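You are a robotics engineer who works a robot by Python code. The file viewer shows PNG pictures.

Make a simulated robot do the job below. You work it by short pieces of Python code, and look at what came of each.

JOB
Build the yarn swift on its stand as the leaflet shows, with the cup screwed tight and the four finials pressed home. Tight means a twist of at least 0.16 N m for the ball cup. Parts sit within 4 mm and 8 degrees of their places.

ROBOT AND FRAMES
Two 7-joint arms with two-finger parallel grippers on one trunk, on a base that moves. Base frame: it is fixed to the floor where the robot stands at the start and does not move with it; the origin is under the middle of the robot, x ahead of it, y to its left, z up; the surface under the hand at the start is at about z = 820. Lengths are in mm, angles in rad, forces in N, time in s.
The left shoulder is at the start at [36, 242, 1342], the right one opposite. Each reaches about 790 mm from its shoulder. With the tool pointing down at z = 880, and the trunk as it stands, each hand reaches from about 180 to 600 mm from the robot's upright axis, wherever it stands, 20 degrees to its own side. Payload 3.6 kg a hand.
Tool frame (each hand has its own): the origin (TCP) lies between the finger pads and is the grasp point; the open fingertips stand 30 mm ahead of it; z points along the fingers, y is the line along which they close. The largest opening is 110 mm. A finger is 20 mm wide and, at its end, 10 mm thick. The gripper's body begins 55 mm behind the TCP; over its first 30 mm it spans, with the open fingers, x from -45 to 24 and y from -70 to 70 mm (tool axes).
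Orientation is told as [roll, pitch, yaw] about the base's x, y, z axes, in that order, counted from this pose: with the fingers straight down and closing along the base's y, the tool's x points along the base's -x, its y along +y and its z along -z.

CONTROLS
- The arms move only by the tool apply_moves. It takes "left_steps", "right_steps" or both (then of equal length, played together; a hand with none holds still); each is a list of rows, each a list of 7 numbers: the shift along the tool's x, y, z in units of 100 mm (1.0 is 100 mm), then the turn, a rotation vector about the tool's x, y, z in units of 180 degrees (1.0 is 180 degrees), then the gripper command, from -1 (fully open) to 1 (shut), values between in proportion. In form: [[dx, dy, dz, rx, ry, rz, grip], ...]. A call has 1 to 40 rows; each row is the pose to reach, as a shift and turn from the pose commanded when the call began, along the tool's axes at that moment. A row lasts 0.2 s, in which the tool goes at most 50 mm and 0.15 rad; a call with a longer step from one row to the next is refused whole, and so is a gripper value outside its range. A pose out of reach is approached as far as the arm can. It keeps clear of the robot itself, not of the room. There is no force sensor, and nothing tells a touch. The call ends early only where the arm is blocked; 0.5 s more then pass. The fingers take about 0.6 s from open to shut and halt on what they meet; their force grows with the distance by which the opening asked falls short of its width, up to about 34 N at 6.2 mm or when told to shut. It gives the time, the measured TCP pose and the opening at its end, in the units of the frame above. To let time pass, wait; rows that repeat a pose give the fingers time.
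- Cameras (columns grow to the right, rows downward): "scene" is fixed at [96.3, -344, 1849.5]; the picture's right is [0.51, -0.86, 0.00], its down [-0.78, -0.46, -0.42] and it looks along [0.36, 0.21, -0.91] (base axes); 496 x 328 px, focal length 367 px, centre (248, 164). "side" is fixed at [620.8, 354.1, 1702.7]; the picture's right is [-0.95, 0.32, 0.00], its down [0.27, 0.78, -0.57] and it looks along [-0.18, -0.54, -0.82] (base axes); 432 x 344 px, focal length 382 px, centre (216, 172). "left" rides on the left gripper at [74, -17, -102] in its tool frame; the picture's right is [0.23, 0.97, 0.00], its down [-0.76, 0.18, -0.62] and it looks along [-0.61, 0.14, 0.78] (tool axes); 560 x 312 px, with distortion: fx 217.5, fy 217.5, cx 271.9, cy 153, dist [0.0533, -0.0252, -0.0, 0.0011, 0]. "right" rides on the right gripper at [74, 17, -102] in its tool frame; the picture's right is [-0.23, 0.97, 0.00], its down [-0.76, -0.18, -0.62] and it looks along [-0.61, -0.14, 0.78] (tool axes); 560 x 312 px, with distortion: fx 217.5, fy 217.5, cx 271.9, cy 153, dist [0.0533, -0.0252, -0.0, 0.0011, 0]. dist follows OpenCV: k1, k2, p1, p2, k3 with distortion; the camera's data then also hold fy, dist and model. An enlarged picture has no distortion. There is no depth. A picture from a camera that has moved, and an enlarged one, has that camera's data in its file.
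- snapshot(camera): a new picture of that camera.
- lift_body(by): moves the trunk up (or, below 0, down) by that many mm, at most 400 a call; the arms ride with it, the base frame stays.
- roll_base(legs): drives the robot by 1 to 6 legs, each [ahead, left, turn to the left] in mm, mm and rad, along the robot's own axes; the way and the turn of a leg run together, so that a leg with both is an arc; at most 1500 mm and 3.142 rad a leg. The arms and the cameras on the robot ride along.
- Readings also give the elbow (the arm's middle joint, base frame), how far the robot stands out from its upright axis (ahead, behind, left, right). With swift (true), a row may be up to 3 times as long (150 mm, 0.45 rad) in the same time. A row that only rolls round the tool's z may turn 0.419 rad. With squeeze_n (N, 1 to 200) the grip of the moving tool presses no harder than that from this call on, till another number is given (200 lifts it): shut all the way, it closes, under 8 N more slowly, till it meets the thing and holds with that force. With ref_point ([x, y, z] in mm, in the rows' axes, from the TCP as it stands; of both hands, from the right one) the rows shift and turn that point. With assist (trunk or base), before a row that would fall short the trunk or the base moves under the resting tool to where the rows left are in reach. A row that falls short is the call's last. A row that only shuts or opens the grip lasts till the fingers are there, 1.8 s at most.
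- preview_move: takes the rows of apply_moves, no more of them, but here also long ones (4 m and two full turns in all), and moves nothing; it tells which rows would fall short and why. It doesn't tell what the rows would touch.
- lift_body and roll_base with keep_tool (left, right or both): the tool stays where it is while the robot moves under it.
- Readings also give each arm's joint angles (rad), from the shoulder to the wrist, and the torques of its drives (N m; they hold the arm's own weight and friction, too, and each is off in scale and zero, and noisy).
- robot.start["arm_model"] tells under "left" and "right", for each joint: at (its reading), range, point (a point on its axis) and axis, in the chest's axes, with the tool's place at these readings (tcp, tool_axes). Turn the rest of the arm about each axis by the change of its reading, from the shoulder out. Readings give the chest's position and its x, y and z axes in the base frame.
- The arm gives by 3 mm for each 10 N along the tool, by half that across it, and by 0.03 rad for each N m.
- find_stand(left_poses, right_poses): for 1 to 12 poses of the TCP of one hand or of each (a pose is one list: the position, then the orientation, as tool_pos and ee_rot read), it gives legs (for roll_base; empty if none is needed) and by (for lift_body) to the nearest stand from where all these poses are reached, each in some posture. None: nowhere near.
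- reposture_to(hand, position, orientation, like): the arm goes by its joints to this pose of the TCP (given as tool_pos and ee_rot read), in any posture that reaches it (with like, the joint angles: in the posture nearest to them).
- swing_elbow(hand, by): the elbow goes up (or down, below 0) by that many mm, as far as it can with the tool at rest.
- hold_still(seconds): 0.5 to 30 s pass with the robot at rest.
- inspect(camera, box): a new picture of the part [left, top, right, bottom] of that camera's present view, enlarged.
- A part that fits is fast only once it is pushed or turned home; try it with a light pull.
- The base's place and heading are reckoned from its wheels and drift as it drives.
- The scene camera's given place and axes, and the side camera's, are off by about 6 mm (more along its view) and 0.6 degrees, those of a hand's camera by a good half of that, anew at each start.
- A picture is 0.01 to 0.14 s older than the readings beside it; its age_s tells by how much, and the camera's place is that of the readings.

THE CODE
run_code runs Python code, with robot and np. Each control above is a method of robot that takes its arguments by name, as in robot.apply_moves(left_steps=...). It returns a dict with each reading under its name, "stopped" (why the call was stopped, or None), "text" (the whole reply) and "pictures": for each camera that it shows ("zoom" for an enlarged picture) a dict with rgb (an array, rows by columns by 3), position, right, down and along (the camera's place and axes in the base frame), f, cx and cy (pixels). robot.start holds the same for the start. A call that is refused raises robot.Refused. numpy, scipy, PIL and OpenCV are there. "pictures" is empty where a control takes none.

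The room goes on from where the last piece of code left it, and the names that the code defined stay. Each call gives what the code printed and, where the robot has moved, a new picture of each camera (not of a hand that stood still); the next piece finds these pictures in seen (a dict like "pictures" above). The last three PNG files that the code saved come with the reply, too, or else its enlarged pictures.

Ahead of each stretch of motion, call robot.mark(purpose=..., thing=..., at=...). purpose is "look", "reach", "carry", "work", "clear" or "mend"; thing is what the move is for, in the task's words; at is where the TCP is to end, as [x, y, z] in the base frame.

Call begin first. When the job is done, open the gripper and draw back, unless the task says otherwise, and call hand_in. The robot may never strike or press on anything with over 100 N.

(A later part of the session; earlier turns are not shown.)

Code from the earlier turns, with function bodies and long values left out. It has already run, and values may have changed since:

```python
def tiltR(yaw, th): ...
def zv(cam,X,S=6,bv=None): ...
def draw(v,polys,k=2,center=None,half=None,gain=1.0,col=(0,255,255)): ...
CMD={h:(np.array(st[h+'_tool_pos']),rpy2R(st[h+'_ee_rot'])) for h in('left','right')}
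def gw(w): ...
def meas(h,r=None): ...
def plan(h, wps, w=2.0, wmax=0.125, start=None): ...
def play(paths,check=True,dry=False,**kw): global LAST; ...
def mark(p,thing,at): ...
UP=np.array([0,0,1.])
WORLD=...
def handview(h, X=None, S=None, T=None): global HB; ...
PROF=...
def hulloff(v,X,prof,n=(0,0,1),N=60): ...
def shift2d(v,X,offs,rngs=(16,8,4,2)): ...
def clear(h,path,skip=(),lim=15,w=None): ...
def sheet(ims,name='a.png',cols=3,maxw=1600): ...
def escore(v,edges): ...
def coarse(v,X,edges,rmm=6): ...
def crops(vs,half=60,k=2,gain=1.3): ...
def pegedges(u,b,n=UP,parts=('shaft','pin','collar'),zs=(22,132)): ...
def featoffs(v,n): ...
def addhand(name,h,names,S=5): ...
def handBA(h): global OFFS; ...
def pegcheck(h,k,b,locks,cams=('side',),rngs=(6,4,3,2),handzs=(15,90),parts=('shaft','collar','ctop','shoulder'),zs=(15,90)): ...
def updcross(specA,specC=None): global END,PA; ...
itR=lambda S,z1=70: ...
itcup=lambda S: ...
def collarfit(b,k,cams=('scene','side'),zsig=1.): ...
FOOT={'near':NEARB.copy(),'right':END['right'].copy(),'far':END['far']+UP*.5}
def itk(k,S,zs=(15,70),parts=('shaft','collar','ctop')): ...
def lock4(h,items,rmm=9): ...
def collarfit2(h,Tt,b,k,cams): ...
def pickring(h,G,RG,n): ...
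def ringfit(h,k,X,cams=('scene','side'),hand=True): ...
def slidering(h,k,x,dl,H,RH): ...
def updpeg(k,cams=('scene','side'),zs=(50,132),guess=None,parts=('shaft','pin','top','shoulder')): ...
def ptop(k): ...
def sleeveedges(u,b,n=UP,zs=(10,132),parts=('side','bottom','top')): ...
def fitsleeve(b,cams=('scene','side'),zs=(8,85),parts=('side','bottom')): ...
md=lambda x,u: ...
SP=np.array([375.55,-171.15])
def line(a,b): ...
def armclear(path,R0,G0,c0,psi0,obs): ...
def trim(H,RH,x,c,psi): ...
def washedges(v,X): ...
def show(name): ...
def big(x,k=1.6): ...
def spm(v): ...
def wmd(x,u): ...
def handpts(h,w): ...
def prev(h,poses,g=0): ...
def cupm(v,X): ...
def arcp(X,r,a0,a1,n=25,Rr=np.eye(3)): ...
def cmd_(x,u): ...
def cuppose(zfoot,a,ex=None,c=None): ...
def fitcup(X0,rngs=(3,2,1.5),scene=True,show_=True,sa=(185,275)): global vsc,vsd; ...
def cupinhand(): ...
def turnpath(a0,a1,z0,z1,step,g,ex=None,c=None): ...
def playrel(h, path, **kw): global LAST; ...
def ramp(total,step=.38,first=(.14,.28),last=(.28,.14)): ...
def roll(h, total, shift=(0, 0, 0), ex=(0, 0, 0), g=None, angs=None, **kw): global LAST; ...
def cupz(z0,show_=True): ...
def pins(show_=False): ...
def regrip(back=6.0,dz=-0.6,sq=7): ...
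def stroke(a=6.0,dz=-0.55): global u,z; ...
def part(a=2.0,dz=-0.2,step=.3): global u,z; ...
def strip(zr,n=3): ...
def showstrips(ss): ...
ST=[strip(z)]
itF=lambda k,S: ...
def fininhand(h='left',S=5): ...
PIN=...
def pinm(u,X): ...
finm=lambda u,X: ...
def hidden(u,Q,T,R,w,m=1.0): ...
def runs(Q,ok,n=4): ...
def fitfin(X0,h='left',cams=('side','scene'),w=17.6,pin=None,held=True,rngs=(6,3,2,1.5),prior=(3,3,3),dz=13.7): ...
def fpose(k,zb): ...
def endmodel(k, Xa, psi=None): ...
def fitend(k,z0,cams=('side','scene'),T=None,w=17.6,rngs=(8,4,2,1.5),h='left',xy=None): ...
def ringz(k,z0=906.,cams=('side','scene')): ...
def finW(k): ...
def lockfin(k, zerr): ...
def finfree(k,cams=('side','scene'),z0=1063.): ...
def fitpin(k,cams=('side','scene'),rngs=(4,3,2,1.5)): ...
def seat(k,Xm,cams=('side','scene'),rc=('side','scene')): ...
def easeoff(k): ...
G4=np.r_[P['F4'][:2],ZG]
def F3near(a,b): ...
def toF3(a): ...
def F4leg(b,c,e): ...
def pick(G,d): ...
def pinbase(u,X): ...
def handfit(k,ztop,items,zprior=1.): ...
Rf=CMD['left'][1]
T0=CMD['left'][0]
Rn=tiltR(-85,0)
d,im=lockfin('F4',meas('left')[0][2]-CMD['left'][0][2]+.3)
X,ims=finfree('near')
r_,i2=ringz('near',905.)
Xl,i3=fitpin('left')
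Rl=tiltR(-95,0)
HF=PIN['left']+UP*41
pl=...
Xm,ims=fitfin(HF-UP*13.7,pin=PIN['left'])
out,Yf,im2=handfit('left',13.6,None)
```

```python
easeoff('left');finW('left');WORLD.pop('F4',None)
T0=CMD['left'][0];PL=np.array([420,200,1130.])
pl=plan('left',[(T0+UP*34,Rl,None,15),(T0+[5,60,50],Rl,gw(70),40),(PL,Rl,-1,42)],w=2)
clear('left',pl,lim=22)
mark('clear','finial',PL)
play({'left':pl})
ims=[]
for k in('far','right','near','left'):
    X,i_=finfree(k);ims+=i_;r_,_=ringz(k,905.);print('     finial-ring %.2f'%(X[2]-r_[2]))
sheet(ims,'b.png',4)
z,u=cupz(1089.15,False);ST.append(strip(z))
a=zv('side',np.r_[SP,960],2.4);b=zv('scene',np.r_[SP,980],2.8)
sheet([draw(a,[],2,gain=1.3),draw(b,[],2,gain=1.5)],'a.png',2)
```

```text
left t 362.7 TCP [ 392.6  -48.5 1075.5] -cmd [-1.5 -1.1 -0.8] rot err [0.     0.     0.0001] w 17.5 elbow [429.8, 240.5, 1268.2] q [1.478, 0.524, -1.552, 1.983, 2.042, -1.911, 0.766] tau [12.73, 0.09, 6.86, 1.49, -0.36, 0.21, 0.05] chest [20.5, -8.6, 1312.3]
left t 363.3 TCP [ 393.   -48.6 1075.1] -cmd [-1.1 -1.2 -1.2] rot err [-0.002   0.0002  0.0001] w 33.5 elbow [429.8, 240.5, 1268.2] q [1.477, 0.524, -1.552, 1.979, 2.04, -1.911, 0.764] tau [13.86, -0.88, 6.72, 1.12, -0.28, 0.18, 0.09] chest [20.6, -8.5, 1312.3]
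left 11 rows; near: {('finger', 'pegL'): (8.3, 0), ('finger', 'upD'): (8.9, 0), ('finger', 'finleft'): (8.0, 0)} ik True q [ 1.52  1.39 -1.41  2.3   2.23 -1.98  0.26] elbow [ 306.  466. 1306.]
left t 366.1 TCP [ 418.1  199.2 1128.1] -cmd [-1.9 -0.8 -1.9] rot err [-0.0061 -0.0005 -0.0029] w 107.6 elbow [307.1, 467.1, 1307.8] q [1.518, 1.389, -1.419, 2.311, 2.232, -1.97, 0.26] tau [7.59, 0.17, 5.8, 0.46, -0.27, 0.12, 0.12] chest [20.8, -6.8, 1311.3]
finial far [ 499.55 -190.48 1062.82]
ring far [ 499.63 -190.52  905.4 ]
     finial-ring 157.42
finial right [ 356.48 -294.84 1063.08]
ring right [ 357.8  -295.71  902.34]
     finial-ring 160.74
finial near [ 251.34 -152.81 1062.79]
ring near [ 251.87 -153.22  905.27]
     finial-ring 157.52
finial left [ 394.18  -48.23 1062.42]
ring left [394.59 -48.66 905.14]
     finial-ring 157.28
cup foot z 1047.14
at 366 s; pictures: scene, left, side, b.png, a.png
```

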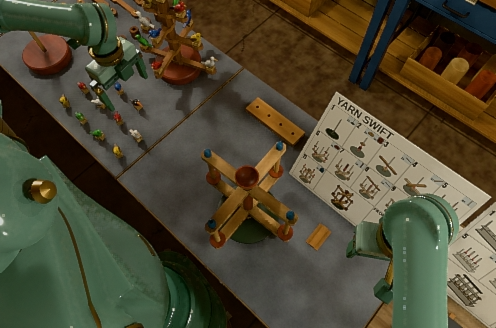

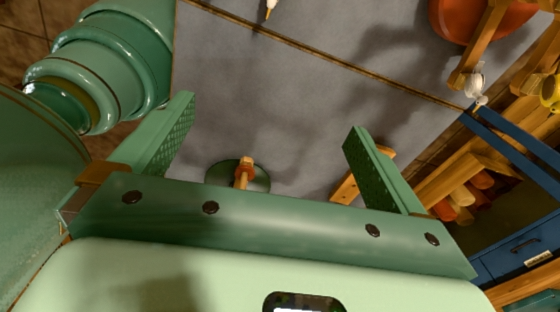

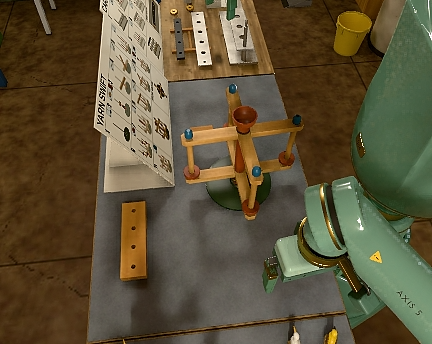

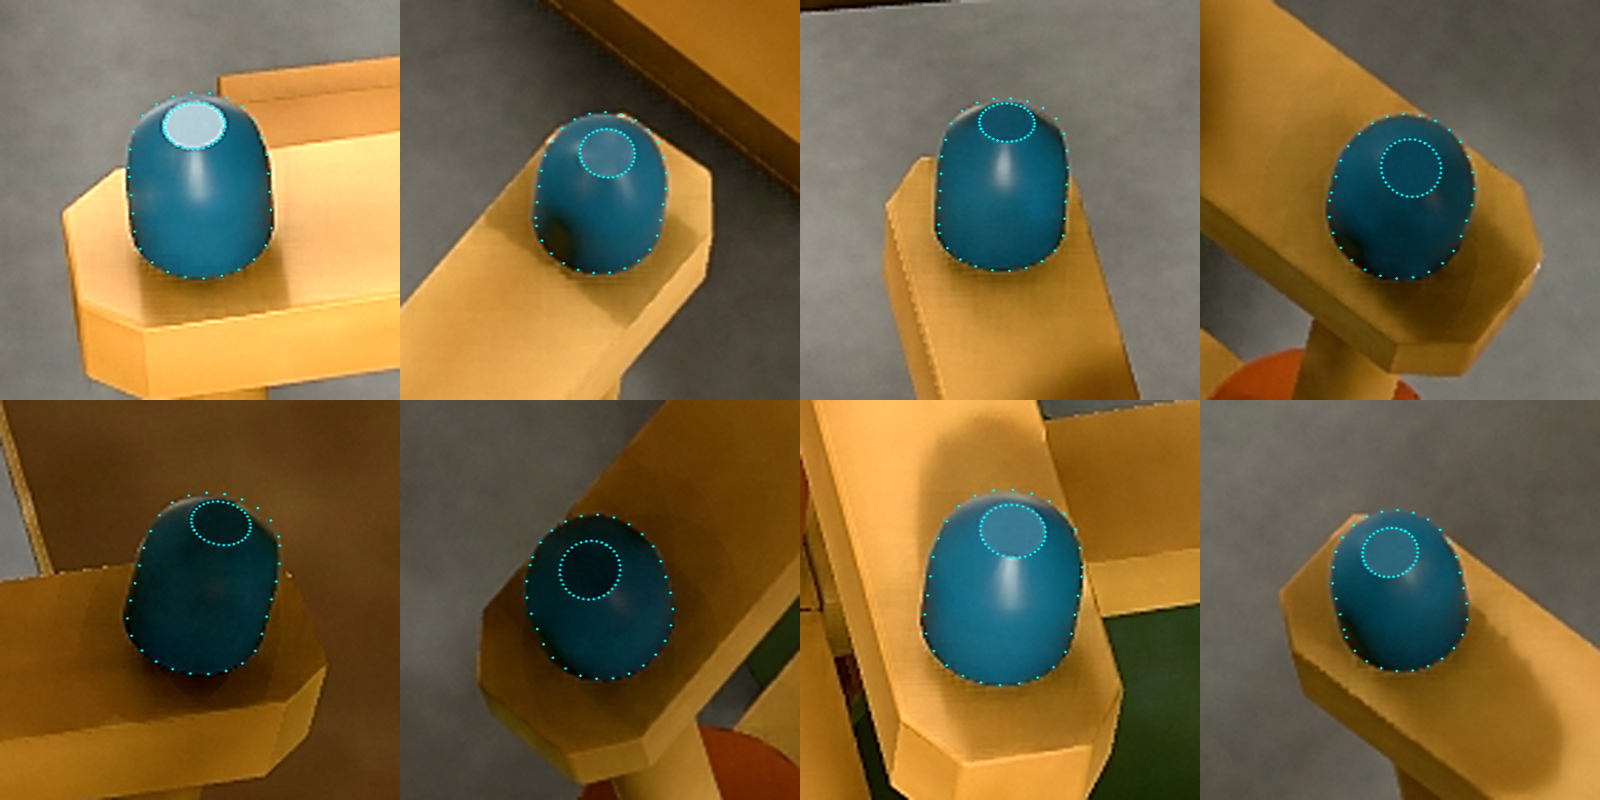

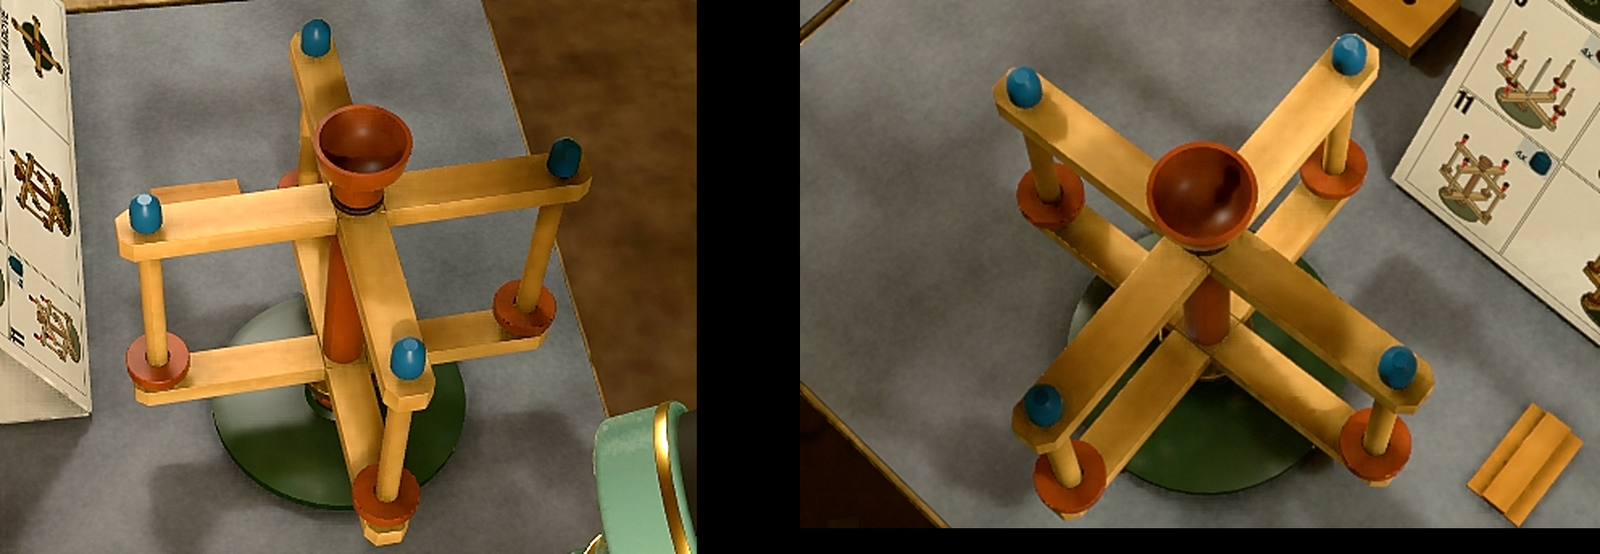

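```python
showstrips(ST[-3:])
T,R=meas('right');FR=np.array([356.48,-294.84,1063.08]);RR=np.array([356.9,-294.9,905.3])
vf=handview('right',FR-UP*10,6,T=(T,R));vr=handview('right',RR,6,T=(T,R))
res=[]
for v_,X,pf in((vf,FR,'finial'),(vr,RR,'ring')):
    v_['rk']=2;o=hulloff(v_,X,PROF[pf]);s=coarse(v_,X,[X+o],7);Y=shift2d(v_,X+s,[o],(3,2,1.5));print(pf,'seen off by',(Y-X).round(2));res.append(draw(v_,[Y+o],1.4,gain=1.4))
s0=robot.start['pictures'];s1={c:robot.snapshot(camera=c)['pictures'][c] for c in('scene','side')}
sheet(res+[big(s0['scene']),big(s1['scene']),big(s0['side']),big(s1['side'])],'a.png',2)
```

```text
finial seen off by [-1.64 -1.14 -1.77]
ring seen off by [-1.63 -1.24 -1.06]
at 366 s; pictures: b.png, a.png
```

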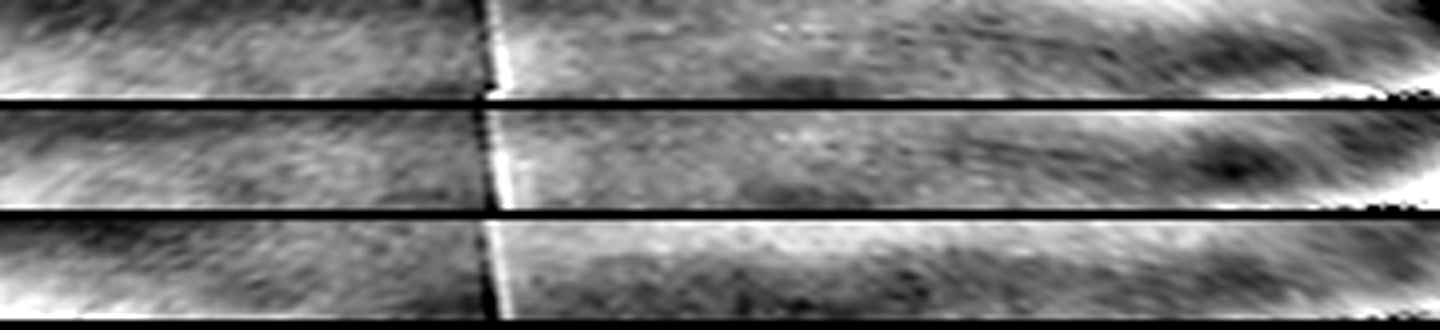

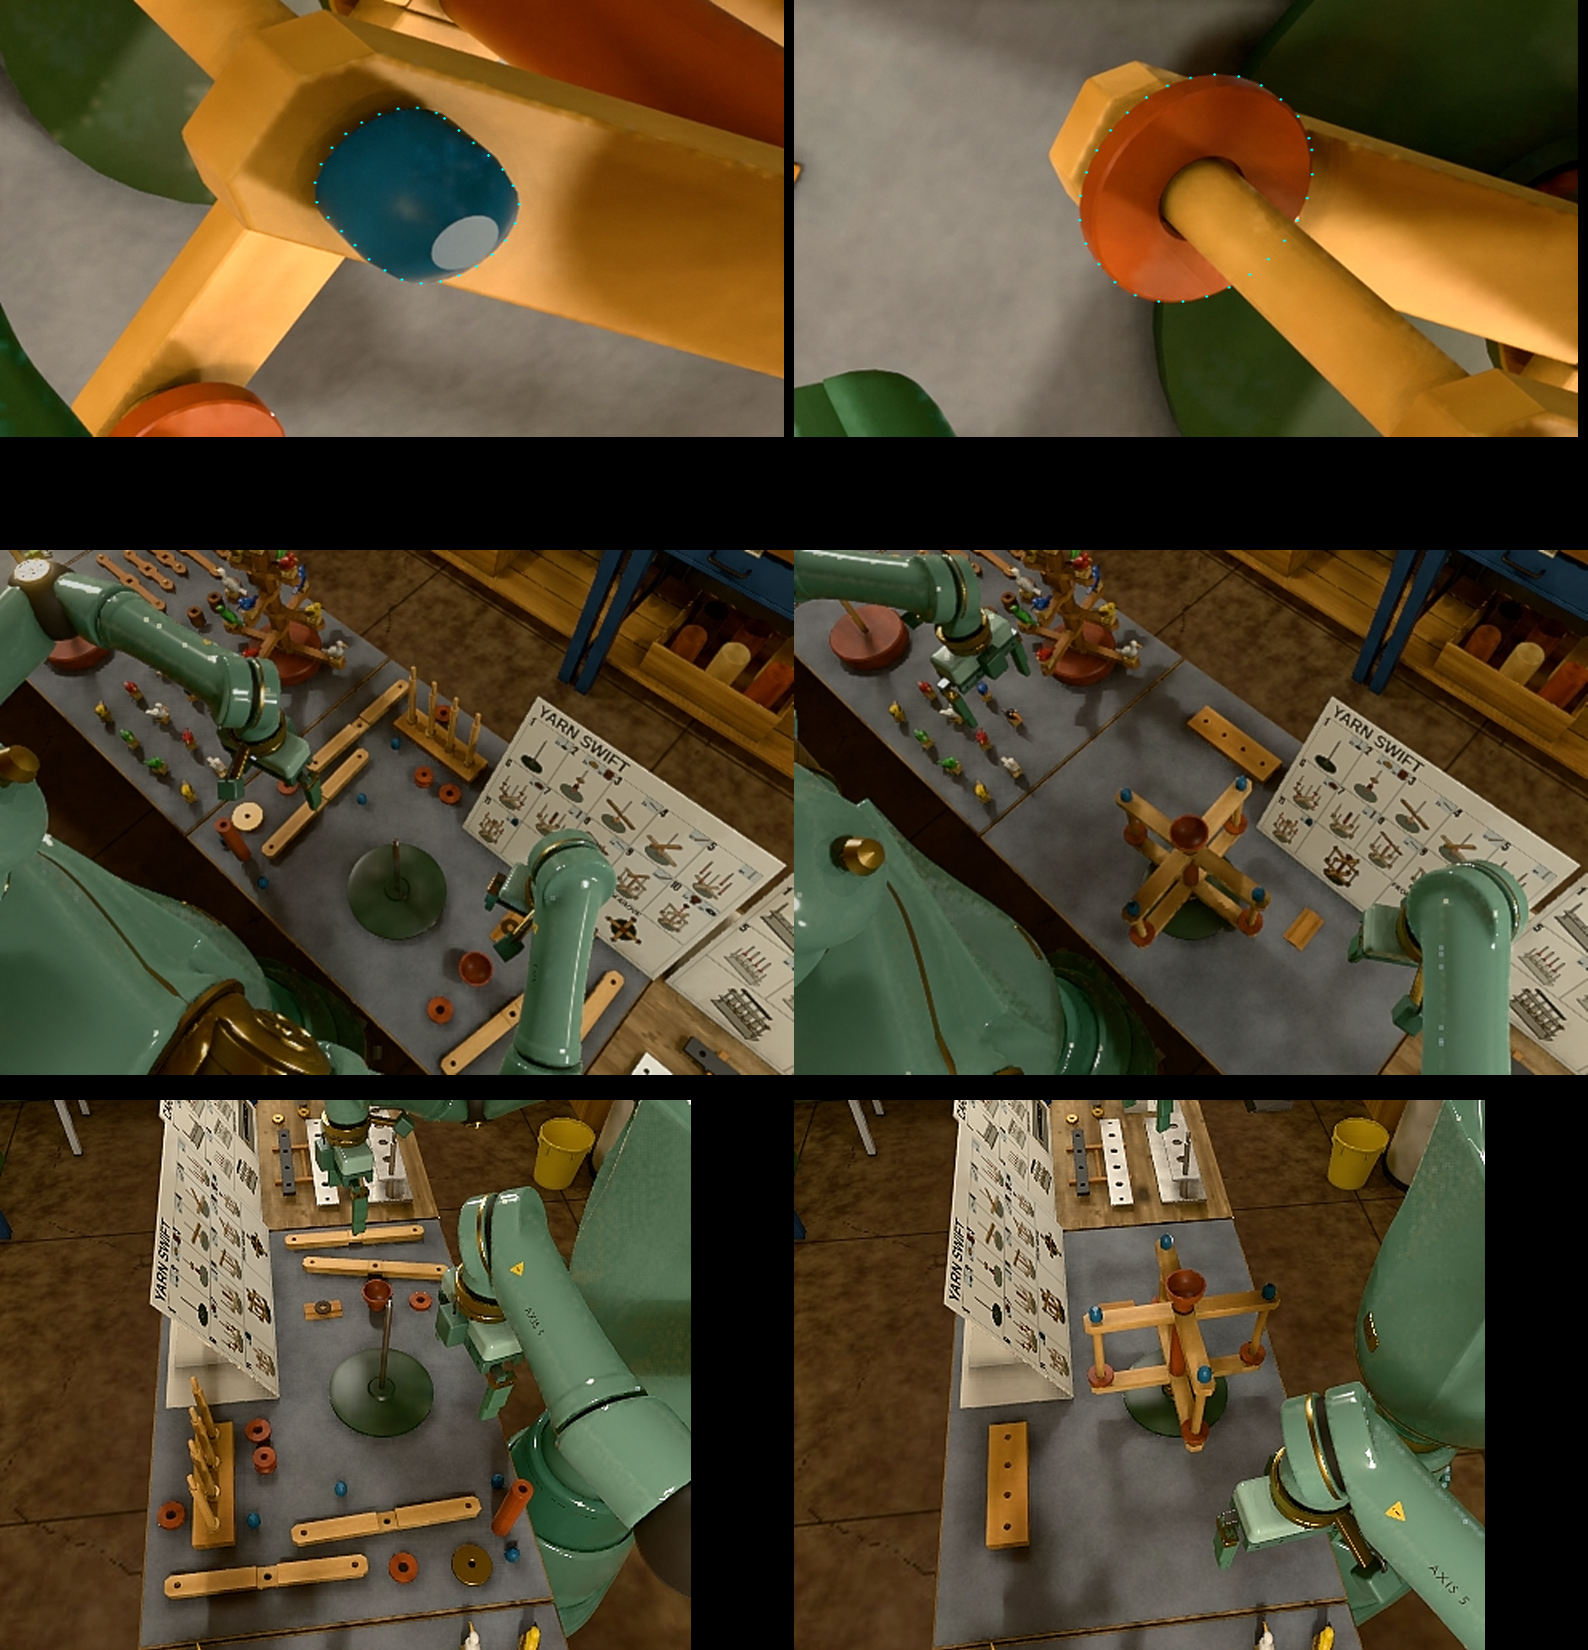

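Request:
hand_in()

```text
Handed in.
```

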